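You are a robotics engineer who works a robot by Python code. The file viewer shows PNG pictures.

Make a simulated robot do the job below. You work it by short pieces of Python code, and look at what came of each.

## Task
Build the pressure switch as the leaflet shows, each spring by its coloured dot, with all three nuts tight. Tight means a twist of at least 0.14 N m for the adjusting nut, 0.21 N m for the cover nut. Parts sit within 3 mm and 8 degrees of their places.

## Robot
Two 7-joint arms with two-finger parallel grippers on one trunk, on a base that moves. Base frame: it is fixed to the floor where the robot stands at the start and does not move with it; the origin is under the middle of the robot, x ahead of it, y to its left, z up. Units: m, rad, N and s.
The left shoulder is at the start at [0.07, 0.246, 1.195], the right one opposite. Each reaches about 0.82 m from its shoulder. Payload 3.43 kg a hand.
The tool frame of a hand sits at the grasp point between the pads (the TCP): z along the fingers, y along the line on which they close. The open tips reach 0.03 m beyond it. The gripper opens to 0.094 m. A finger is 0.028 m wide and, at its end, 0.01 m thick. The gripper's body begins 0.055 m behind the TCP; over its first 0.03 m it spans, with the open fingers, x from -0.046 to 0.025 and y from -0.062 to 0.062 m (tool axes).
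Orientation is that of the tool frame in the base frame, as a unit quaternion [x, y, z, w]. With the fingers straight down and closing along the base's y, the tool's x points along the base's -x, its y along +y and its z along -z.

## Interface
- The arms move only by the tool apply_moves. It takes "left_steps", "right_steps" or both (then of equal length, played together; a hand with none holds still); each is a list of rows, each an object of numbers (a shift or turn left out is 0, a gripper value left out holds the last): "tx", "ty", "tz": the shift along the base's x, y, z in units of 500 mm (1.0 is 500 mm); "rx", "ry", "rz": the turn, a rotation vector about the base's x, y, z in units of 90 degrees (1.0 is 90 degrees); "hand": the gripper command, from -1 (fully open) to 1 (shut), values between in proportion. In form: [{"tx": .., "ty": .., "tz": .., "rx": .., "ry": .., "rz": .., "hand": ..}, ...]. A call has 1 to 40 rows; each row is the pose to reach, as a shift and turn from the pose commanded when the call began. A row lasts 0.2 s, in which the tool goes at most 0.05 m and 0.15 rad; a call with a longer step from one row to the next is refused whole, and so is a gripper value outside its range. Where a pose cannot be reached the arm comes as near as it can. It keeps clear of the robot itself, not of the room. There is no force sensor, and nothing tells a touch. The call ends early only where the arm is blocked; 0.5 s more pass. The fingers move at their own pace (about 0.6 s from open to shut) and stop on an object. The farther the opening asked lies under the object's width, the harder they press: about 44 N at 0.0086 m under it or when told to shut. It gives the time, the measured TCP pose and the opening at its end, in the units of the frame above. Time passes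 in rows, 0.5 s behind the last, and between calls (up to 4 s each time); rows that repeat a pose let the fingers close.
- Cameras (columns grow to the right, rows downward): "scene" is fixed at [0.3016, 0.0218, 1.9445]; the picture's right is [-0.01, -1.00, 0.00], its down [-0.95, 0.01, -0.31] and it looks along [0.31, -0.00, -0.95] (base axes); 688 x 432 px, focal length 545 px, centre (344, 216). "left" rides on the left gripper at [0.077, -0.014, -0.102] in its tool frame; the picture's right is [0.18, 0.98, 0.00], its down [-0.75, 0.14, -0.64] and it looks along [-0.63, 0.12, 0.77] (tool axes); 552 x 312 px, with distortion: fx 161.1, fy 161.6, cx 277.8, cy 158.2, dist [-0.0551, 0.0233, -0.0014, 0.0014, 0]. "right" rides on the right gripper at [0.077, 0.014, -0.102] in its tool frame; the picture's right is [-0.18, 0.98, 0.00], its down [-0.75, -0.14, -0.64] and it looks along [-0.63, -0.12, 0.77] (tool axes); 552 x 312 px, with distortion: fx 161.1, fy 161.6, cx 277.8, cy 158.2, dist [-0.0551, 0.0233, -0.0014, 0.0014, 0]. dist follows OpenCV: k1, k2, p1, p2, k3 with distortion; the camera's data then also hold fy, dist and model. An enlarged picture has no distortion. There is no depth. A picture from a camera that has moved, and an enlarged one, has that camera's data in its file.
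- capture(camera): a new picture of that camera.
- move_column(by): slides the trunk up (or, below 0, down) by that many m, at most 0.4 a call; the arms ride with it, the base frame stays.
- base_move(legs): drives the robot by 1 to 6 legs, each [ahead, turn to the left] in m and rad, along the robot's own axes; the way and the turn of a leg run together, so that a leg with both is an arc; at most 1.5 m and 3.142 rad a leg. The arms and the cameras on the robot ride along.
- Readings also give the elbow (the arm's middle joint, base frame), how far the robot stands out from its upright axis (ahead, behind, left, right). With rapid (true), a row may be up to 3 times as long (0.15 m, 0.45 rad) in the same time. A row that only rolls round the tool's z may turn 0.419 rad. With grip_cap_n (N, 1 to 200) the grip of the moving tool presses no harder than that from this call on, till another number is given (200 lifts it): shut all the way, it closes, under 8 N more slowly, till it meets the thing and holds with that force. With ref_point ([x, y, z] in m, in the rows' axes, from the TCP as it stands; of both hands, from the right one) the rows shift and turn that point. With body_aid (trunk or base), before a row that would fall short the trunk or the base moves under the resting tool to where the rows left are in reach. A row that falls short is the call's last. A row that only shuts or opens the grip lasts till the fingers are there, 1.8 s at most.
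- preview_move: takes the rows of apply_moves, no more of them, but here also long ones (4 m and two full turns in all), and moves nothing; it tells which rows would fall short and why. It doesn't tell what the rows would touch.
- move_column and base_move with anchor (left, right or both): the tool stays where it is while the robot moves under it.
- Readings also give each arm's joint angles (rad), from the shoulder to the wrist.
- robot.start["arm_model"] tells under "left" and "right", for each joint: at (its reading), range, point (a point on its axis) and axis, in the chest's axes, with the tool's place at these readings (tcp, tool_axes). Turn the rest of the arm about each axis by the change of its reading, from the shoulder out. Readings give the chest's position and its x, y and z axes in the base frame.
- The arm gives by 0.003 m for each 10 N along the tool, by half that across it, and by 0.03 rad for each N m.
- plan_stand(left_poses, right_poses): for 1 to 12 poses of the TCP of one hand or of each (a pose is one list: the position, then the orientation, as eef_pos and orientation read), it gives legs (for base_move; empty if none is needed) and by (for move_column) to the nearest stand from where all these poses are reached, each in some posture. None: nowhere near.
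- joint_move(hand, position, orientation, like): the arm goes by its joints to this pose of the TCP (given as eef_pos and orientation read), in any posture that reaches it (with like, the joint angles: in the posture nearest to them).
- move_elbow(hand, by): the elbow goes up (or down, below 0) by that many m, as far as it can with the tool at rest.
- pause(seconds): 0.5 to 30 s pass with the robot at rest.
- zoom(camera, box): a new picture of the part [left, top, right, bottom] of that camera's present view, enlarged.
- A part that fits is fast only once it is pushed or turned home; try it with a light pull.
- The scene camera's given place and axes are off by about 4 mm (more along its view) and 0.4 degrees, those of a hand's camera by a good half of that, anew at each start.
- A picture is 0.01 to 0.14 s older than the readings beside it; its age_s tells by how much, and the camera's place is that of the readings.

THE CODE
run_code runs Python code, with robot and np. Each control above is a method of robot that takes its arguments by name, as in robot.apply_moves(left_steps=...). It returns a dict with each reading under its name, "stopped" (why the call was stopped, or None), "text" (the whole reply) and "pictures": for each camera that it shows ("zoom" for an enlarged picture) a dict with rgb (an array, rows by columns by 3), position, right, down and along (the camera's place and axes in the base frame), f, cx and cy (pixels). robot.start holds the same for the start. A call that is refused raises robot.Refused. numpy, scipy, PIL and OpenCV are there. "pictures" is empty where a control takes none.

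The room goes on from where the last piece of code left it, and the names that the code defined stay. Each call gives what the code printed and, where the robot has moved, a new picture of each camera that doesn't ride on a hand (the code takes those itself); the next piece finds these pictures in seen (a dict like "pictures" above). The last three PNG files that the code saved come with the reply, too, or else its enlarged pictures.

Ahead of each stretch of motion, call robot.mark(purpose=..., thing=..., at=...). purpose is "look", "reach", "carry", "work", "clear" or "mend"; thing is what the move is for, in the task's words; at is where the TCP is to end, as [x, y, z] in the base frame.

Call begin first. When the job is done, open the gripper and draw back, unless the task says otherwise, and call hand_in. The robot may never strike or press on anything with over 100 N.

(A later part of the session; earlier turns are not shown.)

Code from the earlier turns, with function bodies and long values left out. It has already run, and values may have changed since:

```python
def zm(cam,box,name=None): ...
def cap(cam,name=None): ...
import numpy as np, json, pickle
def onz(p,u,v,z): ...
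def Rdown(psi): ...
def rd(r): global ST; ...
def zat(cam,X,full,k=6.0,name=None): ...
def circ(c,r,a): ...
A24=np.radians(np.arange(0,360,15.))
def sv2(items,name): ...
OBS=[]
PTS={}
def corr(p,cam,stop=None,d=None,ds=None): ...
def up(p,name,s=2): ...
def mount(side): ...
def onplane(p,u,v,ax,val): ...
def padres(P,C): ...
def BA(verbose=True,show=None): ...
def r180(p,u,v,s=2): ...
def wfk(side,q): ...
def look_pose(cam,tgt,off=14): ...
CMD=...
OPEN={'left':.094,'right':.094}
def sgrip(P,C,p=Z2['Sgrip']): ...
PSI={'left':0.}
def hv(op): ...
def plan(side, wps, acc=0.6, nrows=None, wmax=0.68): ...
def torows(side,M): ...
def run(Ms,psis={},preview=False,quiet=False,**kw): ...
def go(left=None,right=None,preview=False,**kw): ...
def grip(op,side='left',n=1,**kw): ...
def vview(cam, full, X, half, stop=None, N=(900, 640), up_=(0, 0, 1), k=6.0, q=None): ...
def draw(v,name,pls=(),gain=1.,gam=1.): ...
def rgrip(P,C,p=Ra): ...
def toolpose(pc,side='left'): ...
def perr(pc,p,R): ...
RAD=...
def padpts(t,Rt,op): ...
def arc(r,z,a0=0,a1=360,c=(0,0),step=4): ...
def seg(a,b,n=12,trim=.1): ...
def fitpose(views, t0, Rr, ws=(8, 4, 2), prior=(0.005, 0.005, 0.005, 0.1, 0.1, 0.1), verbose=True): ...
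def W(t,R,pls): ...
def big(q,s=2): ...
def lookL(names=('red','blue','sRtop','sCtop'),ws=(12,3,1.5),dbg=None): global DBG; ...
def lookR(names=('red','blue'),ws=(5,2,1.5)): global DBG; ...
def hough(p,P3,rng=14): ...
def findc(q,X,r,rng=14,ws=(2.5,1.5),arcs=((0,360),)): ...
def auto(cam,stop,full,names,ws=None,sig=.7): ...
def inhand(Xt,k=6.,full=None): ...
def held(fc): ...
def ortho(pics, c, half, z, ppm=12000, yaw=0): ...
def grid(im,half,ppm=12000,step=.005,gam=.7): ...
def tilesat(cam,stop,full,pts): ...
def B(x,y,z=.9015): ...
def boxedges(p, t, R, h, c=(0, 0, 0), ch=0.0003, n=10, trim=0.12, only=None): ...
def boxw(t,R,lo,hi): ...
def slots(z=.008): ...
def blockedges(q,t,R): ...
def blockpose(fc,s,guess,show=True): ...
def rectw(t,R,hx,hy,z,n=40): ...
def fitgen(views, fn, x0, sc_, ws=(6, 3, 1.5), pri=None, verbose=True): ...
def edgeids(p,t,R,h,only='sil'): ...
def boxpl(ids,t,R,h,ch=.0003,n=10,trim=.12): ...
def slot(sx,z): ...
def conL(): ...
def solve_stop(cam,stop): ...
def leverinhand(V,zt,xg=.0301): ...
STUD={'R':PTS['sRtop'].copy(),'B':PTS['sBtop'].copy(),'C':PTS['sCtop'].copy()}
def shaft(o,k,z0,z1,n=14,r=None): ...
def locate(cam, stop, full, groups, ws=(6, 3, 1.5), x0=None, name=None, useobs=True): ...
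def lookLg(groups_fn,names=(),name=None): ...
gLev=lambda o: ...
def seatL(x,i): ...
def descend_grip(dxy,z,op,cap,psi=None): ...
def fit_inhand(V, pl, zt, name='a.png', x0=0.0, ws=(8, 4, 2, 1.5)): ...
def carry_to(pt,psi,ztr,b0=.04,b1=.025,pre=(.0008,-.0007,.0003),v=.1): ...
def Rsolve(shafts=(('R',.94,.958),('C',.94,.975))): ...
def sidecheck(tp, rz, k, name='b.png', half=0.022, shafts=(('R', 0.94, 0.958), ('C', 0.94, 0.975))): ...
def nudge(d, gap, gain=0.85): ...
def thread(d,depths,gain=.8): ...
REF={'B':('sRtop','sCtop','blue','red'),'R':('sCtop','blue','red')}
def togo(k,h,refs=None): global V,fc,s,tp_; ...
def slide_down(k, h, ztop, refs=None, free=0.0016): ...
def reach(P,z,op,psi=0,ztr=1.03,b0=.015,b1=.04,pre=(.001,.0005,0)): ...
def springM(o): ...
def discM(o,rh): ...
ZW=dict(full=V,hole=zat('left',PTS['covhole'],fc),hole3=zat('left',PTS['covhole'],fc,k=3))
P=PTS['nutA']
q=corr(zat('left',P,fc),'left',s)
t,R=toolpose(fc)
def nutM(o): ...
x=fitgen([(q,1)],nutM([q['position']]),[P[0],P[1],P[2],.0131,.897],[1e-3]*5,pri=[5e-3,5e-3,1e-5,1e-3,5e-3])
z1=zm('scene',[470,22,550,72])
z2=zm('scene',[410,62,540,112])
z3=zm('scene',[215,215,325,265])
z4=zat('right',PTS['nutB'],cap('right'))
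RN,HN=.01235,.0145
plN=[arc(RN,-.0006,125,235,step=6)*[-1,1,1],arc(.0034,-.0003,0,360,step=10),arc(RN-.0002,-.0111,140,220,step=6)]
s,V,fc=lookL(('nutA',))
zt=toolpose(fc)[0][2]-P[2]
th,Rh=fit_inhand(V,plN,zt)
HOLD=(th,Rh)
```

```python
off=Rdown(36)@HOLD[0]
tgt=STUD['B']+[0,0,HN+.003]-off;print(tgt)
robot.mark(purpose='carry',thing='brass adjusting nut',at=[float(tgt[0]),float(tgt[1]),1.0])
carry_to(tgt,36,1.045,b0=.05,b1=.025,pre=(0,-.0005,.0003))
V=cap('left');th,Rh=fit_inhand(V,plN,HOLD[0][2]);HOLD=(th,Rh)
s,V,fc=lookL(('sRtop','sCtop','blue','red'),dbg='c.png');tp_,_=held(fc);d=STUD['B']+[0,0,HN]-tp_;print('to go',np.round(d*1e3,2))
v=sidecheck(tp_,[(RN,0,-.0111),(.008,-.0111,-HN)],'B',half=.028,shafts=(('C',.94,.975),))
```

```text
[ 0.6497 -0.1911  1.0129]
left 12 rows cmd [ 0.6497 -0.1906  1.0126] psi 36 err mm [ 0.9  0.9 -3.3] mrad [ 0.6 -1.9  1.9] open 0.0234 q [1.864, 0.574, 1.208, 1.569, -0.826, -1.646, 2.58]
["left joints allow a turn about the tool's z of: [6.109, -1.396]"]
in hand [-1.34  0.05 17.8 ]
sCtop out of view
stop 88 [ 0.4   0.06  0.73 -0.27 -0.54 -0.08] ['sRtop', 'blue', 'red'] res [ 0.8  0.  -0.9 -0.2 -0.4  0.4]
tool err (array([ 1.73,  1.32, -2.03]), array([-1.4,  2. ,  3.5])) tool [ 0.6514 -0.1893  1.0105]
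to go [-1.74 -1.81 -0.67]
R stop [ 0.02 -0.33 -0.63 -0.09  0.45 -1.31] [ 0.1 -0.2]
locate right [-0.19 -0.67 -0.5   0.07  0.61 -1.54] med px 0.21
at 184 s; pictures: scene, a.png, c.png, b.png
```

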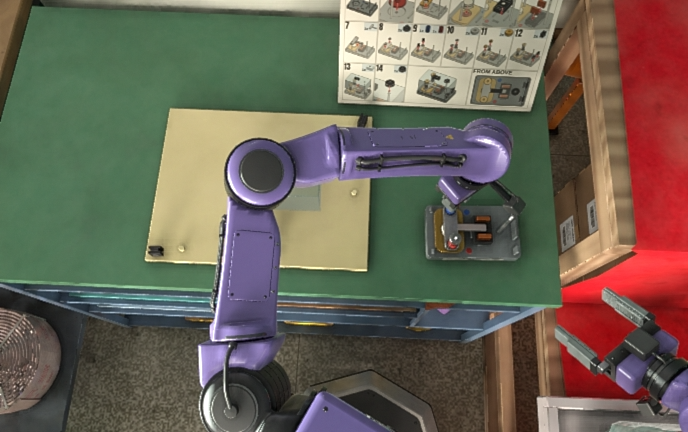

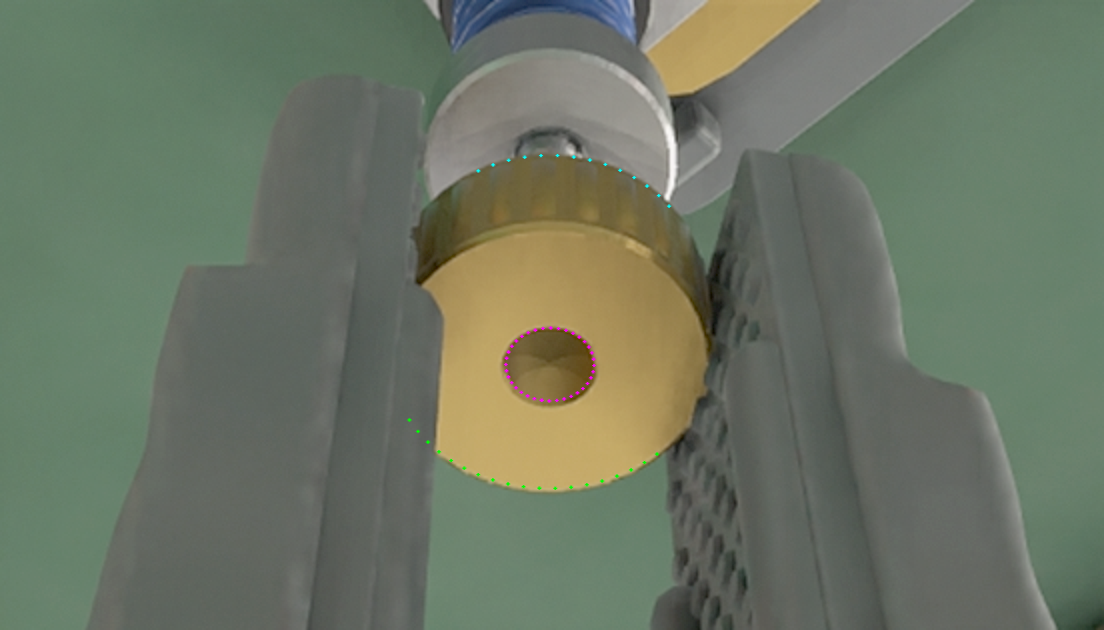

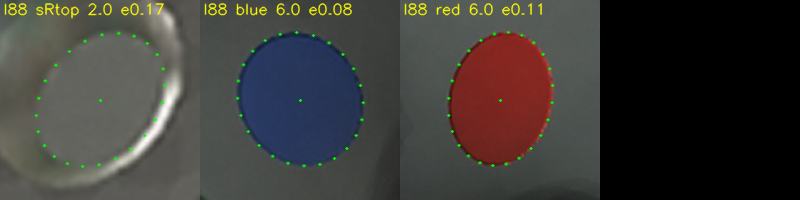

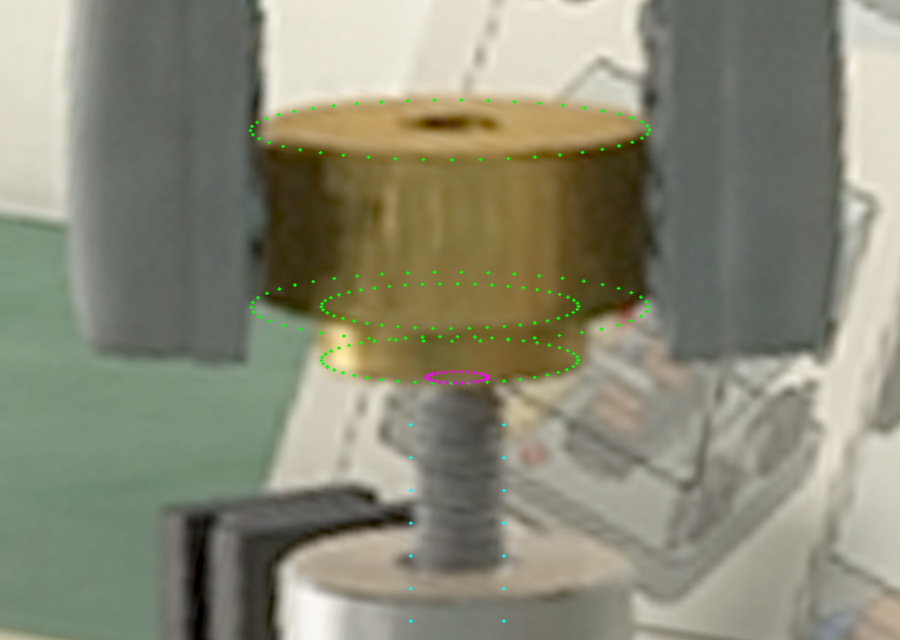

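```python
REF['B']=('sRtop','blue','red')
x0,y0,z0=CMD['left'][0];go([dict(p=[x0+.85*d[0],y0+.85*d[1],z0-.0008],v=.02)])
d=togo('B',HN)
v=sidecheck(tp_,[(RN,0,-.0111),(.008,-.0111,-HN)],'B',half=.028,shafts=(('C',.94,.975),))
```

```text
left 1 rows cmd [ 0.6482 -0.1921  1.0118] psi 36 err mm [ 1.8  0.4 -1.6] mrad [ 0.6 -1.9  1.9] open 0.0234 q [1.862, 0.565, 1.206, 1.564, -0.826, -1.644, 2.581]
["left joints allow a turn about the tool's z of: [6.109, -1.396]"]
stop 89 [-0.09  0.27 -0.07  0.22 -0.24  0.06] ['sRtop', 'blue', 'red'] res [ 0.1 -0.3  0.   0.1 -0.1  0.3]
tool err (array([ 2.26,  0.13, -1.67]), array([-0.3, -0.1,  1.6])) tool [ 0.6505 -0.192   1.0101]
to go [-0.83  0.9  -0.23]
R stop [ 0.01 -0.3  -0.61 -0.06  0.44 -1.28] [ 0.2 -0.2]
locate right [-0.2  -0.64 -0.47  0.09  0.58 -1.53] med px 0.23
at 184 s; pictures: scene, b.png
```

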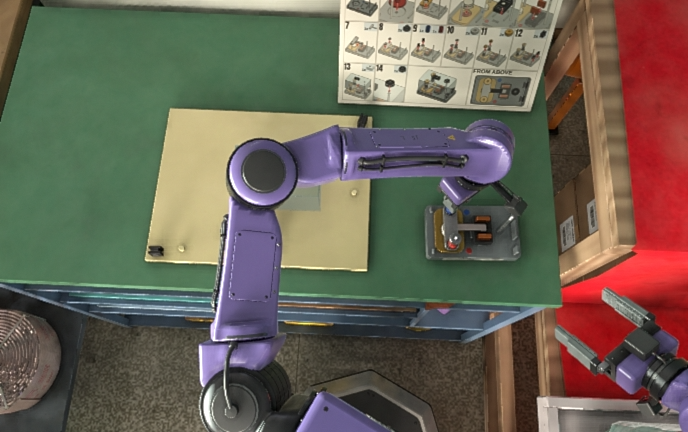

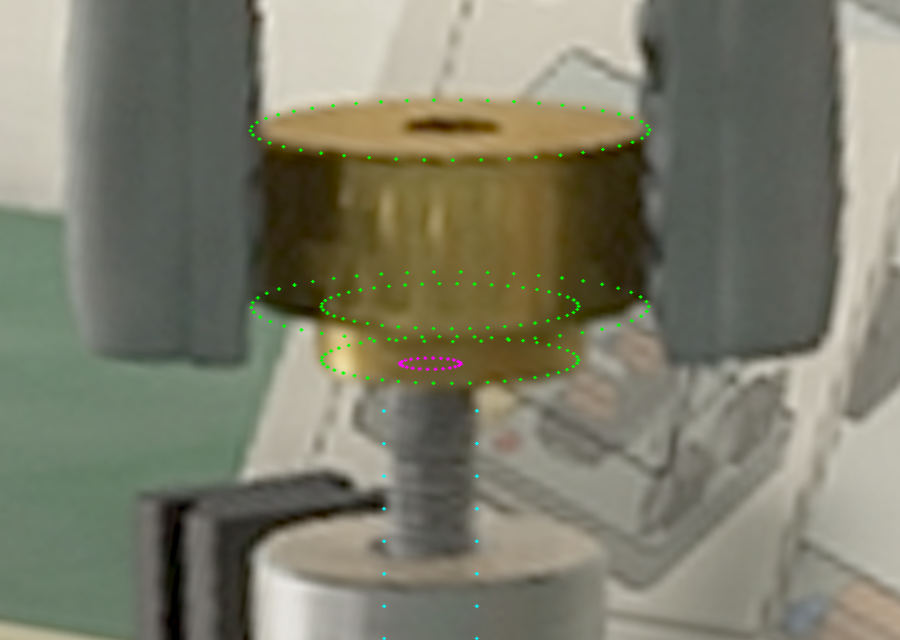

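```python
x0,y0,z0=CMD['left'][0];x1,y1=x0+.8*d[0],y0+.65*d[1]
run({'left':np.array([[x1,y1,z0-k,0,0,0,0] for k in(.0003,.0025,.005)])})
d=togo('B',HN);print('nut top',tp_)
v=sidecheck(tp_,[(RN,0,-.0111),(.008,-.0111,-HN)],'B',half=.028,shafts=(('C',.94,.975),))
```

```text
left 3 rows cmd [ 0.6475 -0.1916  1.0068] psi 36 err mm [ 1.3  1.4 -1.2] mrad [ 2.5 -1.3  1.9] open 0.0234 q [1.861, 0.564, 1.201, 1.569, -0.834, -1.634, 2.583]
["left joints allow a turn about the tool's z of: [6.109, -1.396]"]
stop 90 [ 1.1  -0.51 -0.29 -0.27  0.08 -0.36] ['sRtop', 'blue', 'red'] res [-0.1  0.3 -0.2 -1.1 -0.   0.3]
tool err (array([ 1.84,  0.03, -0.78]), array([ 1.8, -1. ,  3.1])) tool [ 0.6494 -0.1915  1.006 ]
to go [0.24 0.37 3.87]
nut top [ 0.6504 -0.1907  0.9882]
R stop [ 0.4  -0.75 -0.53 -0.31  0.12 -1.81] [-0.1 -0.1]
locate right [ 0.22 -1.06 -0.4  -0.11  0.27 -1.84] med px 0.26
at 185 s; pictures: scene, b.png
```

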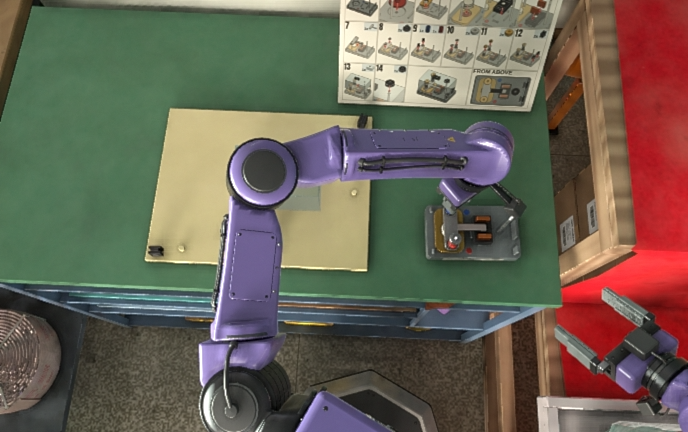

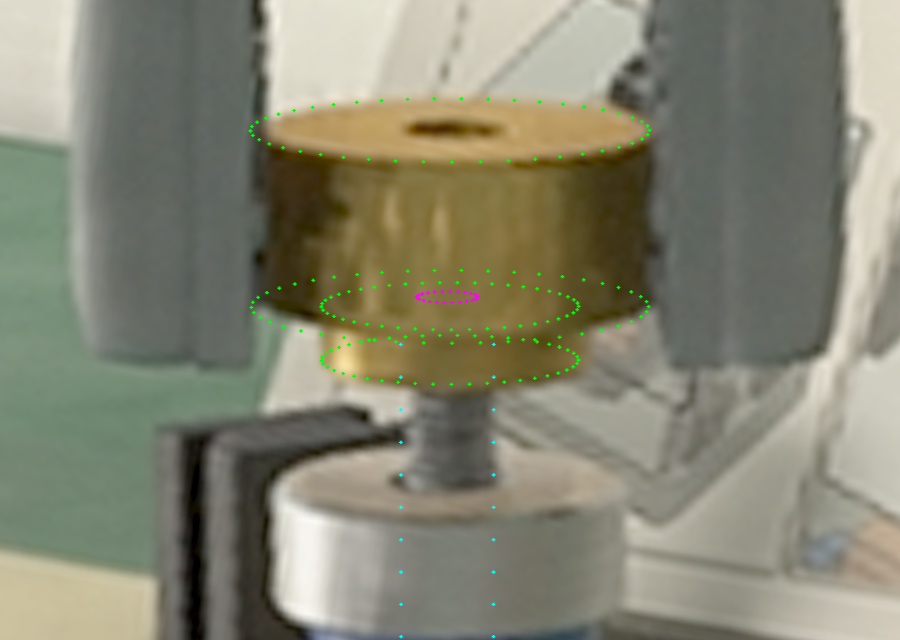

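```python
S=cap('scene');Sc=corr(S,'scene')
def scene_pt(n,r=None):
    q=corr(zat('scene',PTS[n],Sc,k=8),'scene');c,r_,e=findc(q,PTS[n],r or RAD[n],rng=10);return c,r_,e,q
c,r_,e,q=scene_pt('red');print('red now-ref mm',np.round((c-PTS['red'])*1e3,2),r_,e)
for o in OBS:
    if o['cam']=='scene' and o['name'] in('red','blue','sCtop'): print(o['name'],o['stop'],np.round((onz(corr(o['p'],'scene'),*o['uv'],PTS[o['name']][2])-PTS[o['name']])*1e3,2))
print({k:v for k,v in ST.items() if 'right' in k or 'chest' in k})
for o in OBS[-14:]:
    if o['cam']=='right': print(o['stop'],o['name'],np.round(o['p']['position'],5),np.round(o['p']['along'],4),np.round(o['uv'],2),o['p']['cx'],o['p']['cy'])
qq=corr(zat('scene',B(0,-.05,0),Sc,k=5),'scene');draw(big(qq),'a.png',[circ(PTS['red'],.006,A24),circ(STUD['C'],.003,A24),circ(STUD['R'],.003,A24)],gam=.7)
```

```text
red now-ref mm [-0.02  0.02  0.  ] 0.005976620187901063 0.08644238852449951
red 0 [0.03 0.   0.  ]
blue 0 [-0.07 -0.03  0.  ]
sCtop 0 [0.02 0.19 0.  ]
{'right_eef_pos': [0.413, -0.3783, 1.0708], 'right_orientation': [-0.267, 0.832, 0.147, 0.464], 'right_opening': 0.0942, 'right_joint angles': [2.023, 1.466, 1.03, 2.342, -0.955, -0.611, -0.431], 'right_elbow': [-0.0438, -0.5548, 1.2054], 'chest position': [0.1171, -0.0318, 1.1922], 'chest axes': [[0.8629, -0.5055, -0.0005], [0.5055, 0.8629, -0.0003], [0.0006, 0.0, 1.0]]}
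153 red [ 0.2999 -0.4404  1.0582] [0.8688 0.4767 0.1338] [278.02 161.27] 216.5 764.6
154 red [ 0.3001 -0.4401  1.0584] [0.8688 0.4768 0.1336] [277.52 160.61] 216.5 764.6
155 red [ 0.3001 -0.4403  1.0582] [0.8688 0.4768 0.1335] [277.68 161.25] 216.5 764.6
156 red [ 0.3006 -0.4395  1.0574] [0.8691 0.4762 0.1337] [277.34 155.15] 216.3 757.3
at 185 s; pictures: a.png
```

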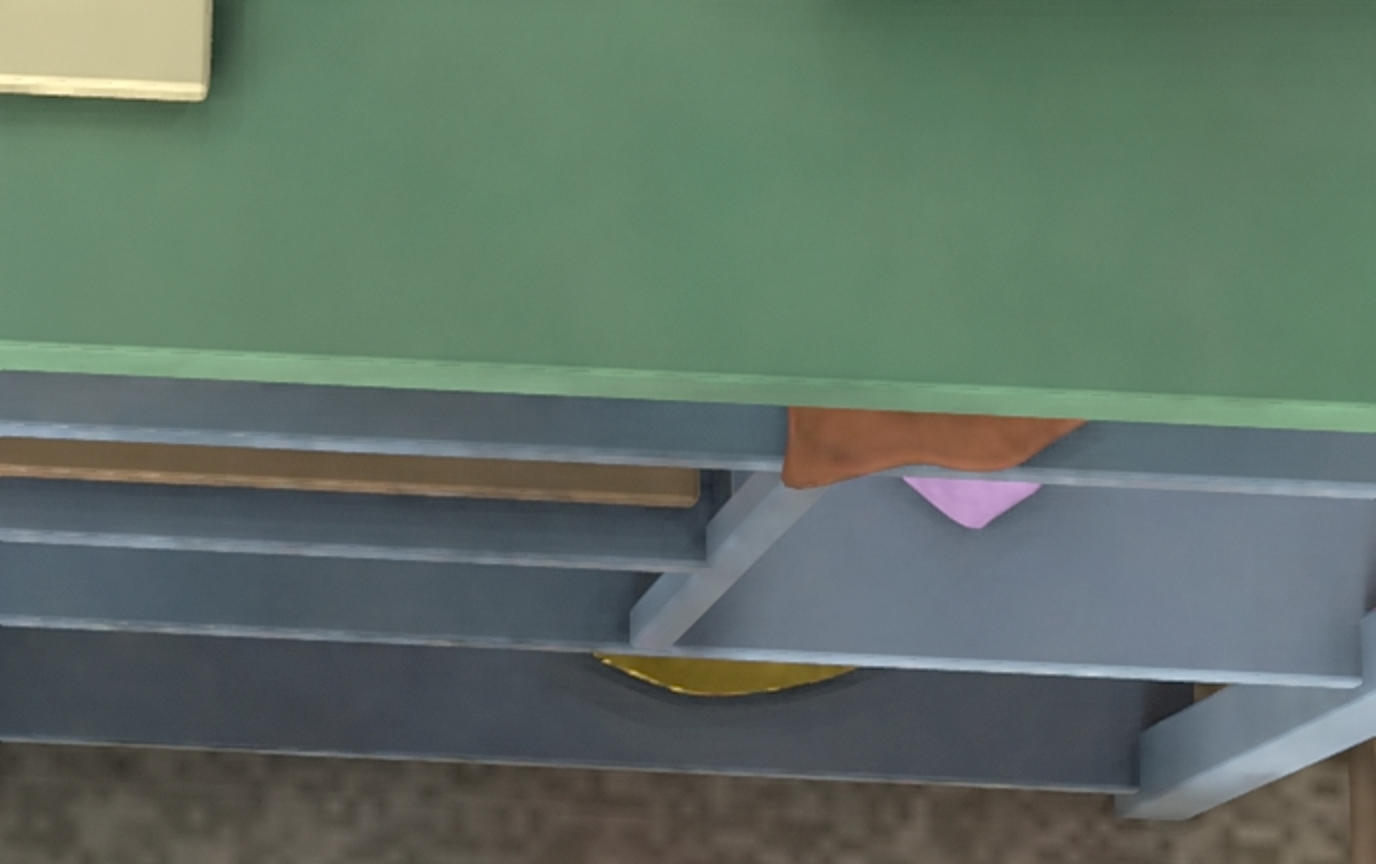

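```python
def nutside(name='b.png',k='B',half=.028):
    return sidecheck(tp_,[(RN,0,-.0111),(.008,-.0111,-HN)],k,name=name,half=half,shafts=(('C',.94,.975),))
x0,y0,z0=CMD['left'][0]
run({'left':np.array([[x0+.0001,y0+.0002,z0-k,0,0,0,0] for k in(.0025,.005)])})
d=togo('B',HN);print('nut top',tp_);v=nutside()
```

```text
left 2 rows cmd [ 0.6476 -0.1914  1.0018] psi 36 err mm [ 0.8 -0.6  1. ] mrad [-0.7 -4.4  1.9] open 0.0234 q [1.857, 0.562, 1.197, 1.567, -0.841, -1.627, 2.581]
["left joints allow a turn about the tool's z of: [6.109, -1.396]"]
stop 91 [ 0.08  0.18 -0.33  0.35 -0.66  0.2 ] ['sRtop', 'blue', 'red'] res [ 0.2 -0.6  0.   0.  -0.3  0.8]
tool err (array([2.07, 0.28, 2.11]), array([-0.4, -1.6,  2.5])) tool [ 0.6497 -0.1911  1.0039]
to go [-0.11 -0.03  5.98]
nut top [ 0.6508 -0.1903  0.9861]
R stop [ 0.13  0.16  0.23  0.77 -0.2  -1.06] [0.4 0.2]
locate right [ 0.14  0.21  0.28  0.62 -0.1  -1.22] med px 0.16
at 186 s; pictures: scene, b.png
```

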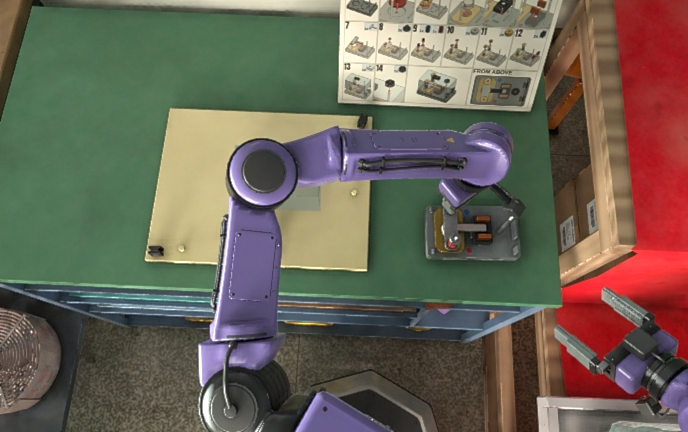

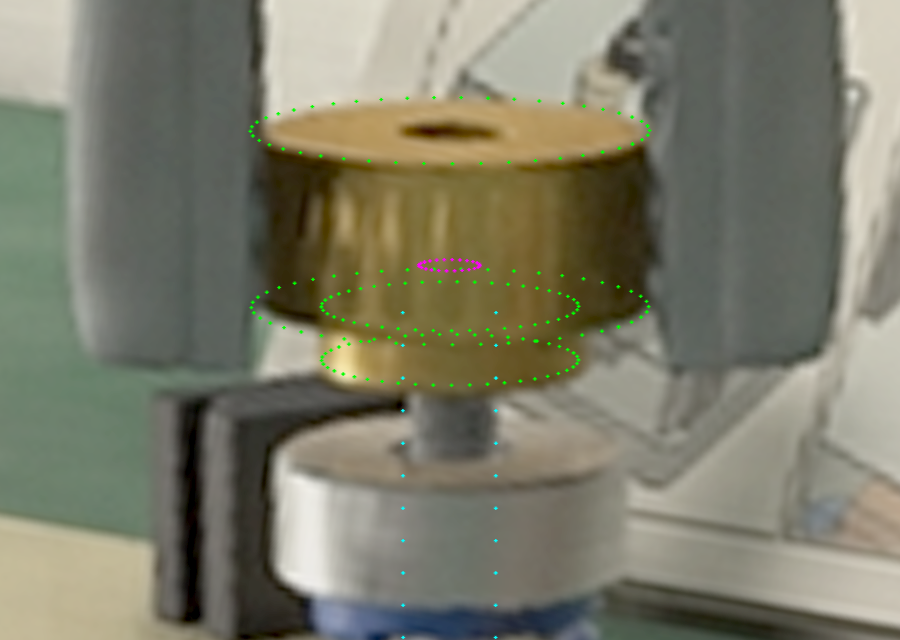

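```python
def screw(dpsi,dz,dxy=(0,0),step=8.4,hold=0):
    # turn about the held part's axis by dpsi degrees while sinking dz
    p0,ps0=CMD['left'][0].copy(),PSI['left'];o=np.r_[HOLD[0][:2],0];ax=p0+Rdown(ps0)@o
    n=int(np.ceil(abs(dpsi)/step));M=[]
    for f in list(np.arange(1,n+1)/n)+[1]*hold:
        p=ax+f*np.r_[dxy,dz]-Rdown(ps0+f*dpsi)@o;M.append(np.r_[p,0,0,np.radians(f*dpsi),OPEN['left']])
    return run({'left':np.array(M)},{'left':ps0+dpsi})
q0h=inhand([0,0,.023])
robot.mark(purpose='work',thing='brass adjusting nut',at=[0.650,-0.190,0.998])
screw(-90,-.0003)
q1h=inhand([0,0,.023]);sv2([q0h,q1h],'a.png')
sr,VRn=Rsolve((('C',.94,.975),));v=vview('right',VRn,np.r_[STUD['B'][:2],.9741],.028,sr)
draw(v,'b.png',[np.vstack([circ(np.r_[STUD['B'][:2],z],r_,np.radians(np.arange(0,360,8.))) for r_,z in((RN,.9861),(.008,.9716))])],gam=.6)
s,V,fc=lookL(('sRtop','blue','red','sCtop'),dbg='c.png');print('nut top',held(fc)[0])
```

```text
left 11 rows cmd [ 0.6479 -0.1895  1.0015] psi -54 err mm [ 1.1 -0.6  1.1] mrad [-2.7 -5.3  1.8] open 0.0234 q [1.662, 0.613, 1.461, 1.576, -0.925, -1.829, 1.122]
["left joints allow a turn about the tool's z of: [4.538, -2.967]"]
R stop [ 0.04  0.25  0.19  0.81 -0.11 -0.94] [0.5 0.2]
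locate right [ 0.05  0.3   0.22  0.68 -0.02 -1.17] med px 0.18
rejected blue 6.13 0.66
drop sCtop 11.2
stop 92 [ 1.48 -0.19  0.05  0.04 -0.    0.01] ['sRtop', 'red'] res [ 0.1  0.3  0.  -0.1]
tool err (array([ 2.03, -0.24,  0.96]), array([-1.2, -3.7,  2.8])) tool [ 0.6499 -0.1897  1.0024]
nut top [ 0.6508 -0.1908  0.9846]
at 189 s; pictures: scene, a.png, b.png, c.png
```

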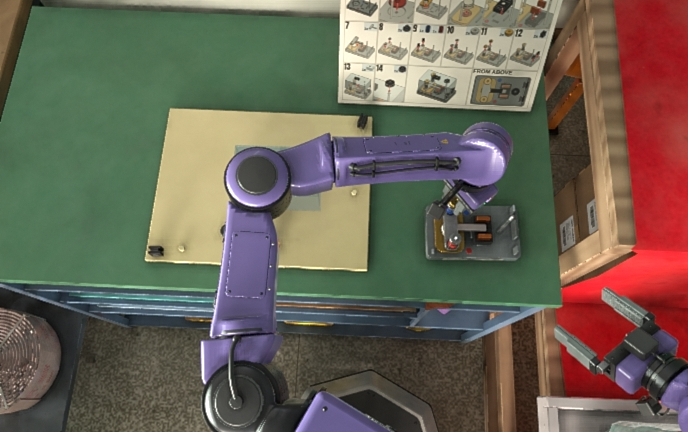

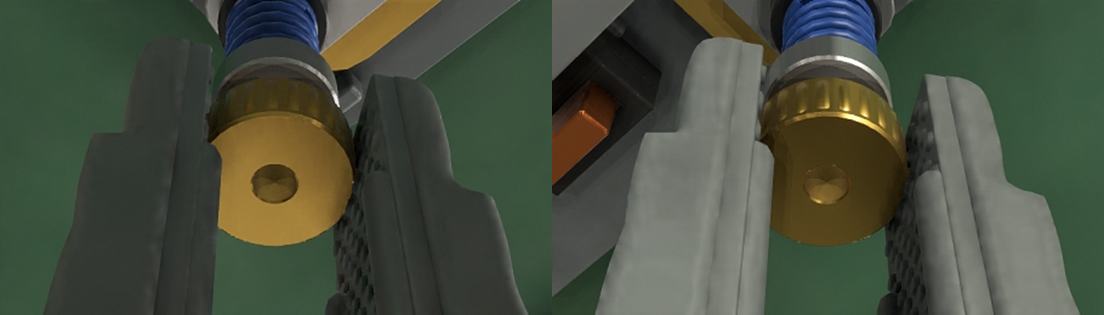

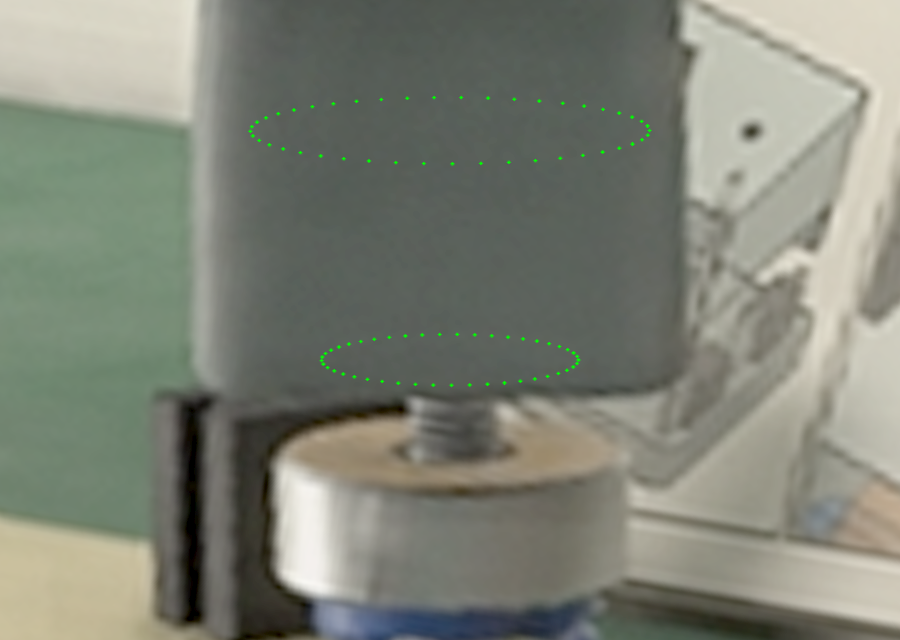

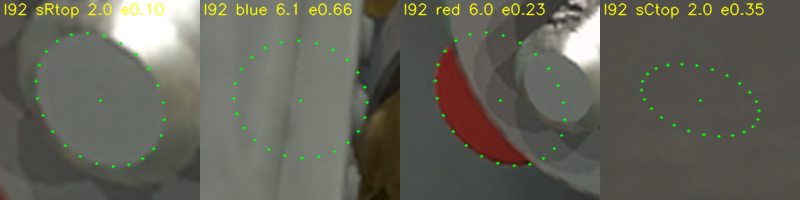

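```python
def nutview(k='B',zc=.9741,zs=((RN,.9861),(.008,.9716)),name='b.png'):
    sr,VRn=Rsolve((('C',.94,.975),));v=vview('right',VRn,np.r_[STUD[k][:2],zc],.028,sr)
    draw(v,name,[np.vstack([circ(np.r_[STUD[k][:2],z],r_,np.radians(np.arange(0,360,8.))) for r_,z in zs])],gam=.6);return v
screw(-90,-.0008)
q2h=inhand([0,0,.023]);sv2([q0h,q1h,q2h],'a.png');v=nutview()
```

```text
left 11 rows cmd [ 0.6497 -0.1897  1.0007] psi -144 err mm [1.7 0.9 0.9] mrad [-1.3 -2.5 -1.9] open 0.0234 q [1.452, 0.609, 1.735, 1.571, -0.983, -2.047, -0.347]
["left joints allow a turn about the tool's z of: [2.967, -4.538]"]
R stop [-0.51  0.1  -0.99 -0.01  1.05 -0.71] [ 0.5 -0.4]
locate right [-0.88 -0.01 -0.92 -0.03  0.71 -1.01] med px 0.15
at 191 s; pictures: scene, a.png, b.png
```

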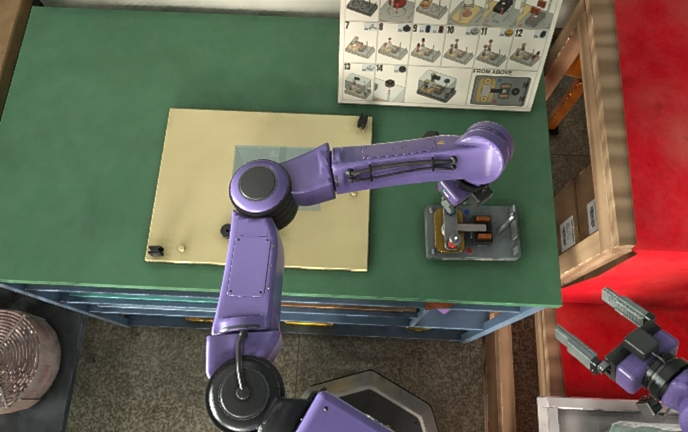

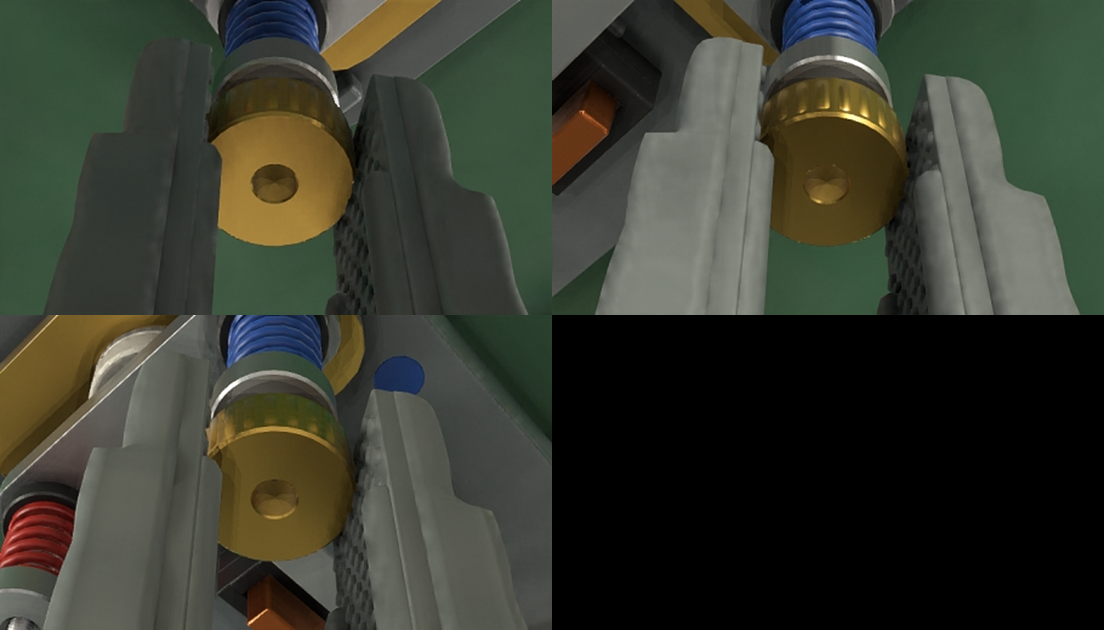

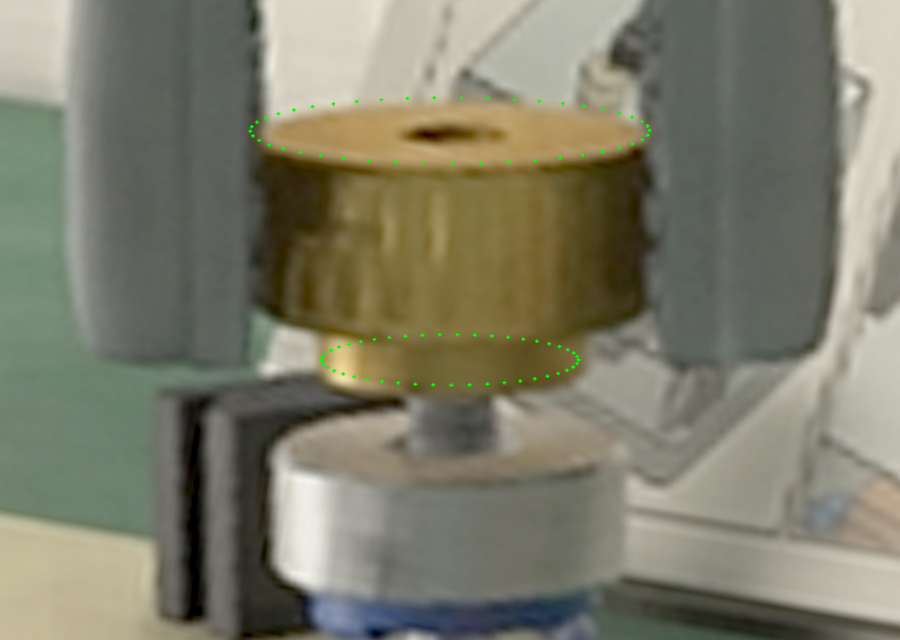

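```python
vN2=v
screw(-150,-.0005)
q3h=inhand([0,0,.023]);sv2([q0h,q1h,q2h,q3h],'a.png');v=nutview();vN3=v
s,V,fc=lookL(('sRtop','blue','red'));print('nut top',held(fc)[0])
```

```text
left 18 rows cmd [ 0.6482 -0.1918  1.0002] psi -294 err mm [1.9 0.9 2.4] mrad [-3.9 -4.9  0.2] open 0.0234 q [1.133, 0.499, 2.152, 1.571, -1.037, -2.443, -2.772]
["left joints allow a turn about the tool's z of: [0.349, -6.283]"]
R stop [-0.56  0.16 -0.99  0.04  1.08 -0.63] [ 0.5 -0.4]
locate right [-0.98  0.06 -0.9  -0.03  0.7  -0.98] med px 0.14
stop 93 [-0.66 -0.7  -0.56  0.16 -0.21  0.64] ['sRtop', 'blue', 'red'] res [ 0.1 -0.7  0.2  0.8 -0.2 -0.3]
tool err (array([1.83, 0.35, 2.31]), array([-4.2, -3.9, -0.4])) tool [ 0.65   -0.1914  1.0025]
nut top [ 0.6506 -0.1903  0.9847]
at 195 s; pictures: scene, a.png, b.png
```

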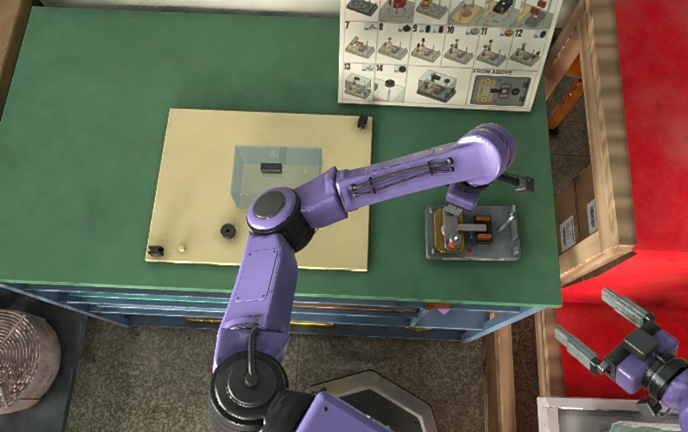

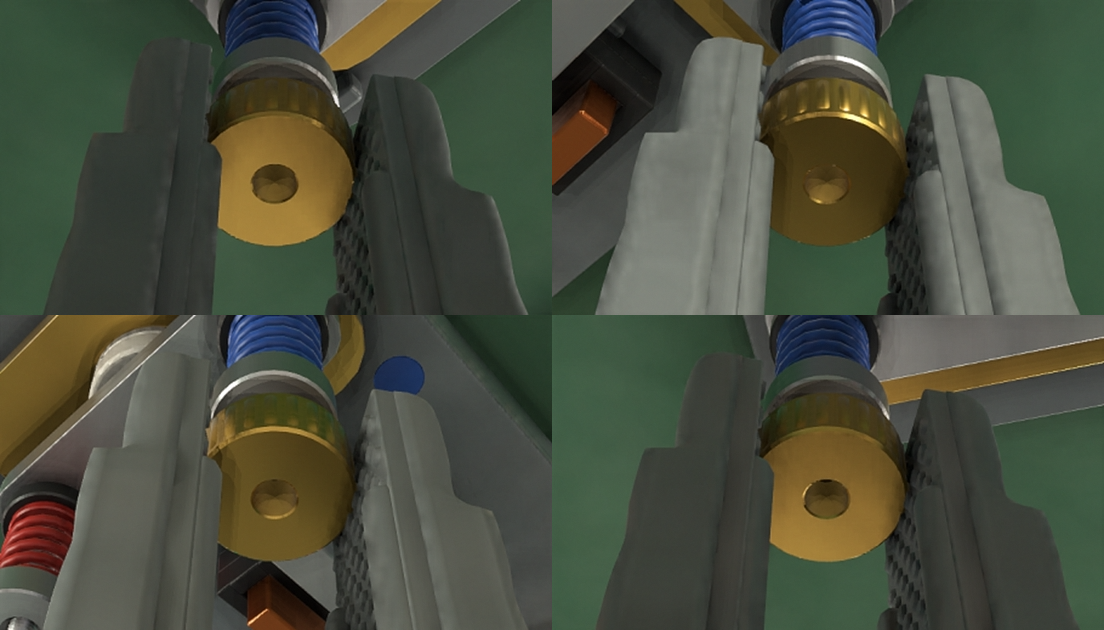

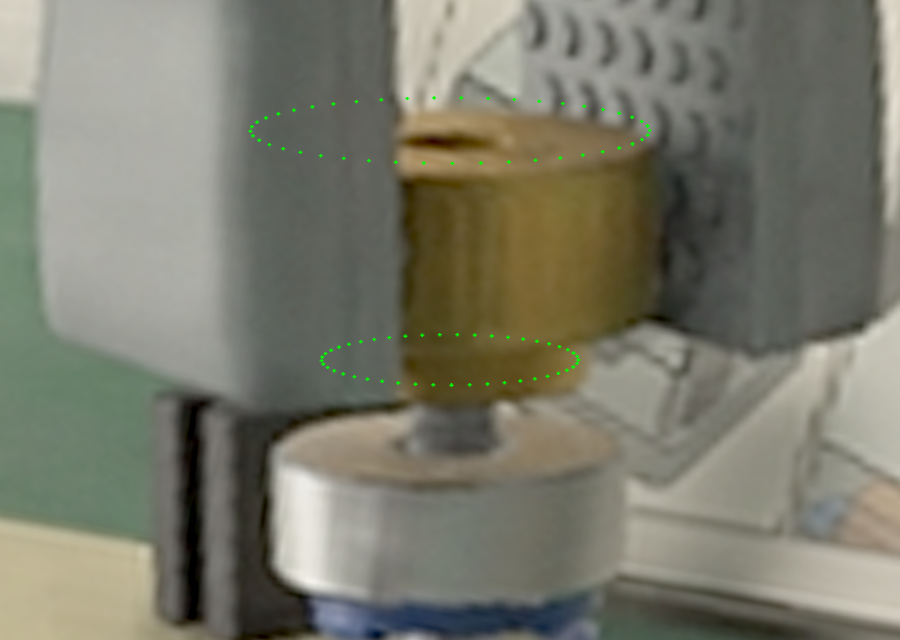

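```python
def rollrows(dpsi,op,p=None,first=(),step=23.5,z0=0):
    p=CMD['left'][0] if p is None else np.array(p)
    M=list(first);a=z0
    n=int(np.ceil(abs(dpsi-z0)/step))
    for f in np.arange(1,n+1)/n: M.append(np.r_[p,0,0,np.radians(z0+f*(dpsi-z0)),op])
    return np.array(M)
def backroll(psi,p,op=.035,preview=False):
    p0=CMD['left'][0];dpsi=psi-PSI['left']
    M=rollrows(dpsi,op,p,first=[np.r_[p0,0,0,0,op],np.r_[p,0,0,np.radians(8),op]],z0=8)
    return run({'left':M},{'left':psi},preview=preview)
ax=CMD['left'][0]+Rdown(PSI['left'])@np.r_[HOLD[0][:2],0];print(ax)
r=backroll(100,ax,preview=True)
r=backroll(80,ax,preview=True)
```

```text
[ 0.6487 -0.1905  1.0002]
every row is in reach
every row is in reach
at 195 s; pictures: scene
```

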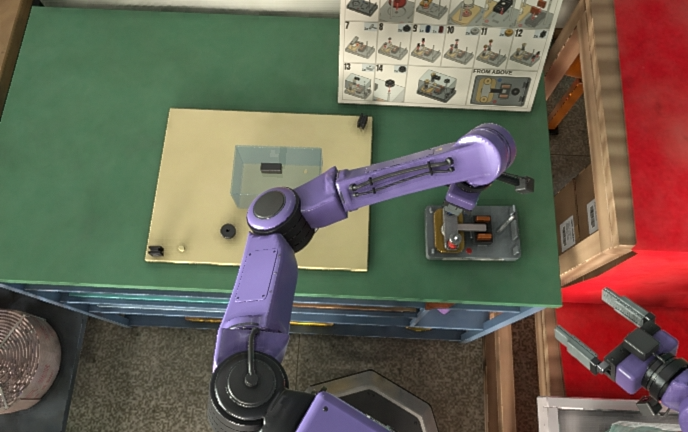

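```python
robot.mark(purpose='work',thing='brass adjusting nut',at=[0.650,-0.190,0.999])
backroll(66,ax,op=.036)
s,V,fc=lookL(('sRtop','blue','red'));print('tool - stud',np.round((toolpose(fc)[0]-STUD['B'])*1e3,2))
v=nutview();up(inhand([0,0,.023],full=V),'a.png')
```

```text
left 17 rows cmd [ 0.6487 -0.1905  1.0002] psi 66 err mm [0.9 0.1 0.1] mrad [1.7 1.1 3. ] open 0.0363 q [1.993, 0.51, 1.014, 1.567, -0.75, -1.492, 3.009]
["left joints allow a turn about the tool's z of: [6.283, -0.873]"]
stop 94 [ 0.07  0.05  0.06  0.05 -0.02 -0.2 ] ['sRtop', 'blue', 'red'] res [ 0.1 -0.1 -0.2 -0.3  0.1  0.4]
tool err (array([ 1.16, -0.05,  0.25]), array([0.9, 0.6, 2.3])) tool [ 0.6498 -0.1906  1.0004]
tool - stud [-0.84 -0.3  22.85]
R stop [-0.25 -0.29 -1.05 -0.31  0.9  -1.12] [ 0.2 -0.4]
locate right [-0.66 -0.74 -0.85 -0.09  0.98 -1.53] med px 0.27
at 199 s; pictures: scene, b.png, a.png
```

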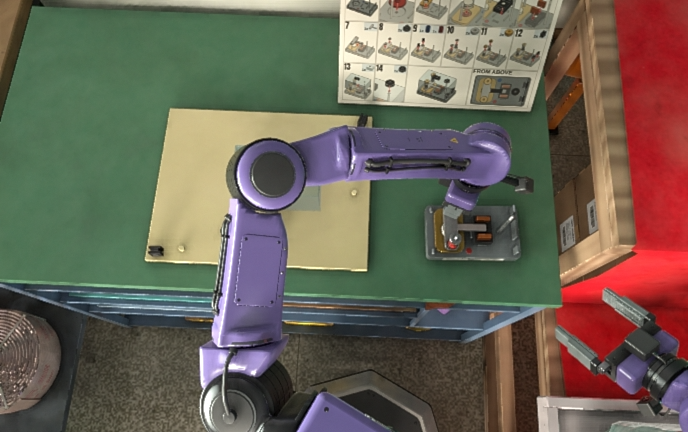

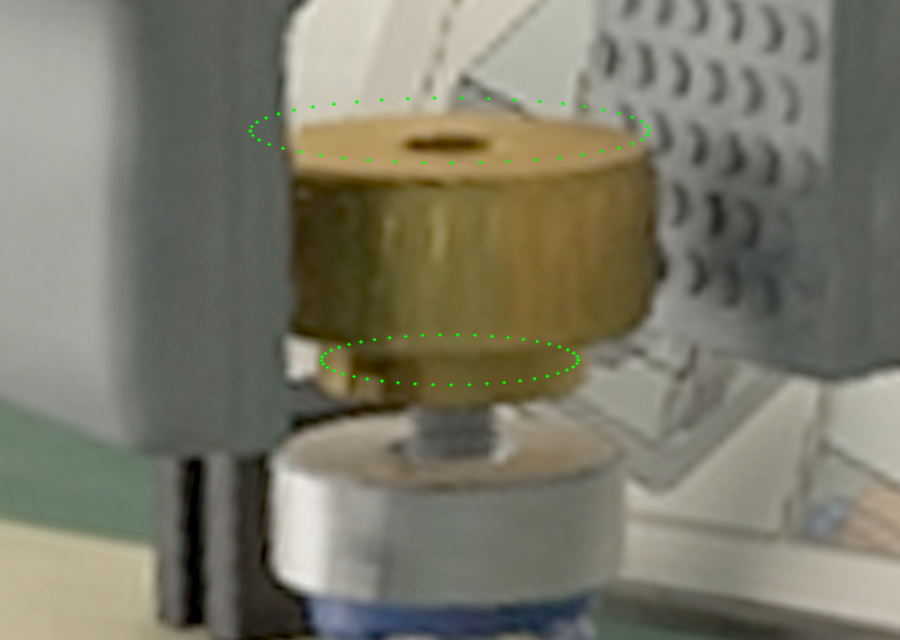

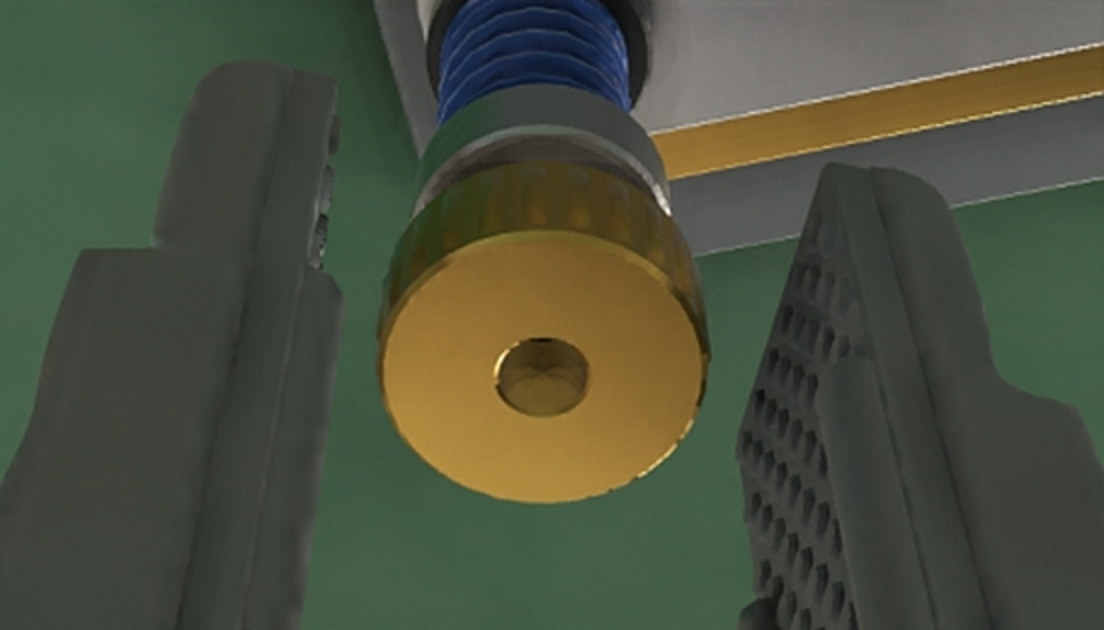

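```python
def stroke(dpsi,cap_,dp=None,step=23.5):
    p=CMD['left'][0].copy();first=[]
    if dp is not None: p=p+dp;first.append(np.r_[p,0,0,0,OPEN['left']])
    first.append(np.r_[p,0,0,0,0.])
    return run({'left':rollrows(dpsi,0.,p,first=first,step=step)},{'left':PSI['left']+dpsi},grip_cap_n=cap_)
def nutz(v,k='B',z0=.985,name='b.png',arcs=(-10,75)):
    # height of the nut's top rim, from the side picture
    o=v['position'];a0=np.degrees(np.arctan2(o[1]-STUD[k][1],o[0]-STUD[k][0]))
    fn=lambda x,i:[arc(RN-.0003,x[0]-.0005,a0+arcs[0],a0+arcs[1],c=STUD[k][:2],step=3)]
    x=fitgen([(v,3)],fn,[z0],[1e-3],ws=(4,2,1.5),verbose=False)
    fw=lambda x,i:[arc(.0107,x[0]-.0004,a0-50,a0+50,c=STUD[k][:2],step=4)]
    xw=fitgen([(v,3)],fw,[.9661],[1e-3],ws=(3,2,1.5),verbose=False)
    if name: draw(v,name,fn(x,0)+fw(xw,0),gam=.6)
    print('nut top %.5f washer top %.5f gap %.2f'%(x[0],xw[0],(x[0]-HN-xw[0])*1e3));return x[0]
nutz(vN2,z0=.9858,name=None);nutz(vN3,z0=.9853,name=None);zN=nutz(v,z0=.9853,name='a.png')
stroke(-360,18,dp=np.array([.0005,.0002,-.0005]))
v=nutview(name='c.png');zN=nutz(v,z0=zN-.0009)
s,V,fc=lookL(('sRtop','blue','red'));print('tool - stud',np.round((toolpose(fc)[0]-STUD['B'])*1e3,2))
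```

```text
nut top 0.98632 washer top 0.96601 gap 5.81
nut top 0.98587 washer top 0.96590 gap 5.46
nut top 0.98565 washer top 0.96578 gap 5.37
left 18 rows cmd [ 0.6492 -0.1903  0.9997] psi -294 err mm [ 0.4  0.5 -2. ] mrad [ 2.2 -3.4 -1.4] open 0.0237 q [1.22, 0.543, 2.025, 1.569, -1.037, -2.309, -2.838]
["left joints allow a turn about the tool's z of: [0.349, -6.283]"]
R stop [-0.02  0.14 -0.06  0.58  0.1  -0.98] [0.4 0.1]
locate right [-0.07  0.08 -0.03  0.6   0.13 -1.15] med px 0.15
nut top 0.98475 washer top 0.96585 gap 4.40
stop 95 [-0.79 -0.54  0.52 -0.51  0.41  0.1 ] ['sRtop', 'blue', 'red'] res [ 0.   0.5  0.1  0.1  0.1 -0.9]
tool err (array([ 1.15, -0.53, -1.42]), array([ 2.9, -2.7,  0.3])) tool [ 0.6503 -0.1909  0.9982]
tool - stud [-0.35 -0.57 20.68]
at 204 s; pictures: scene, a.png, c.png, b.png
```

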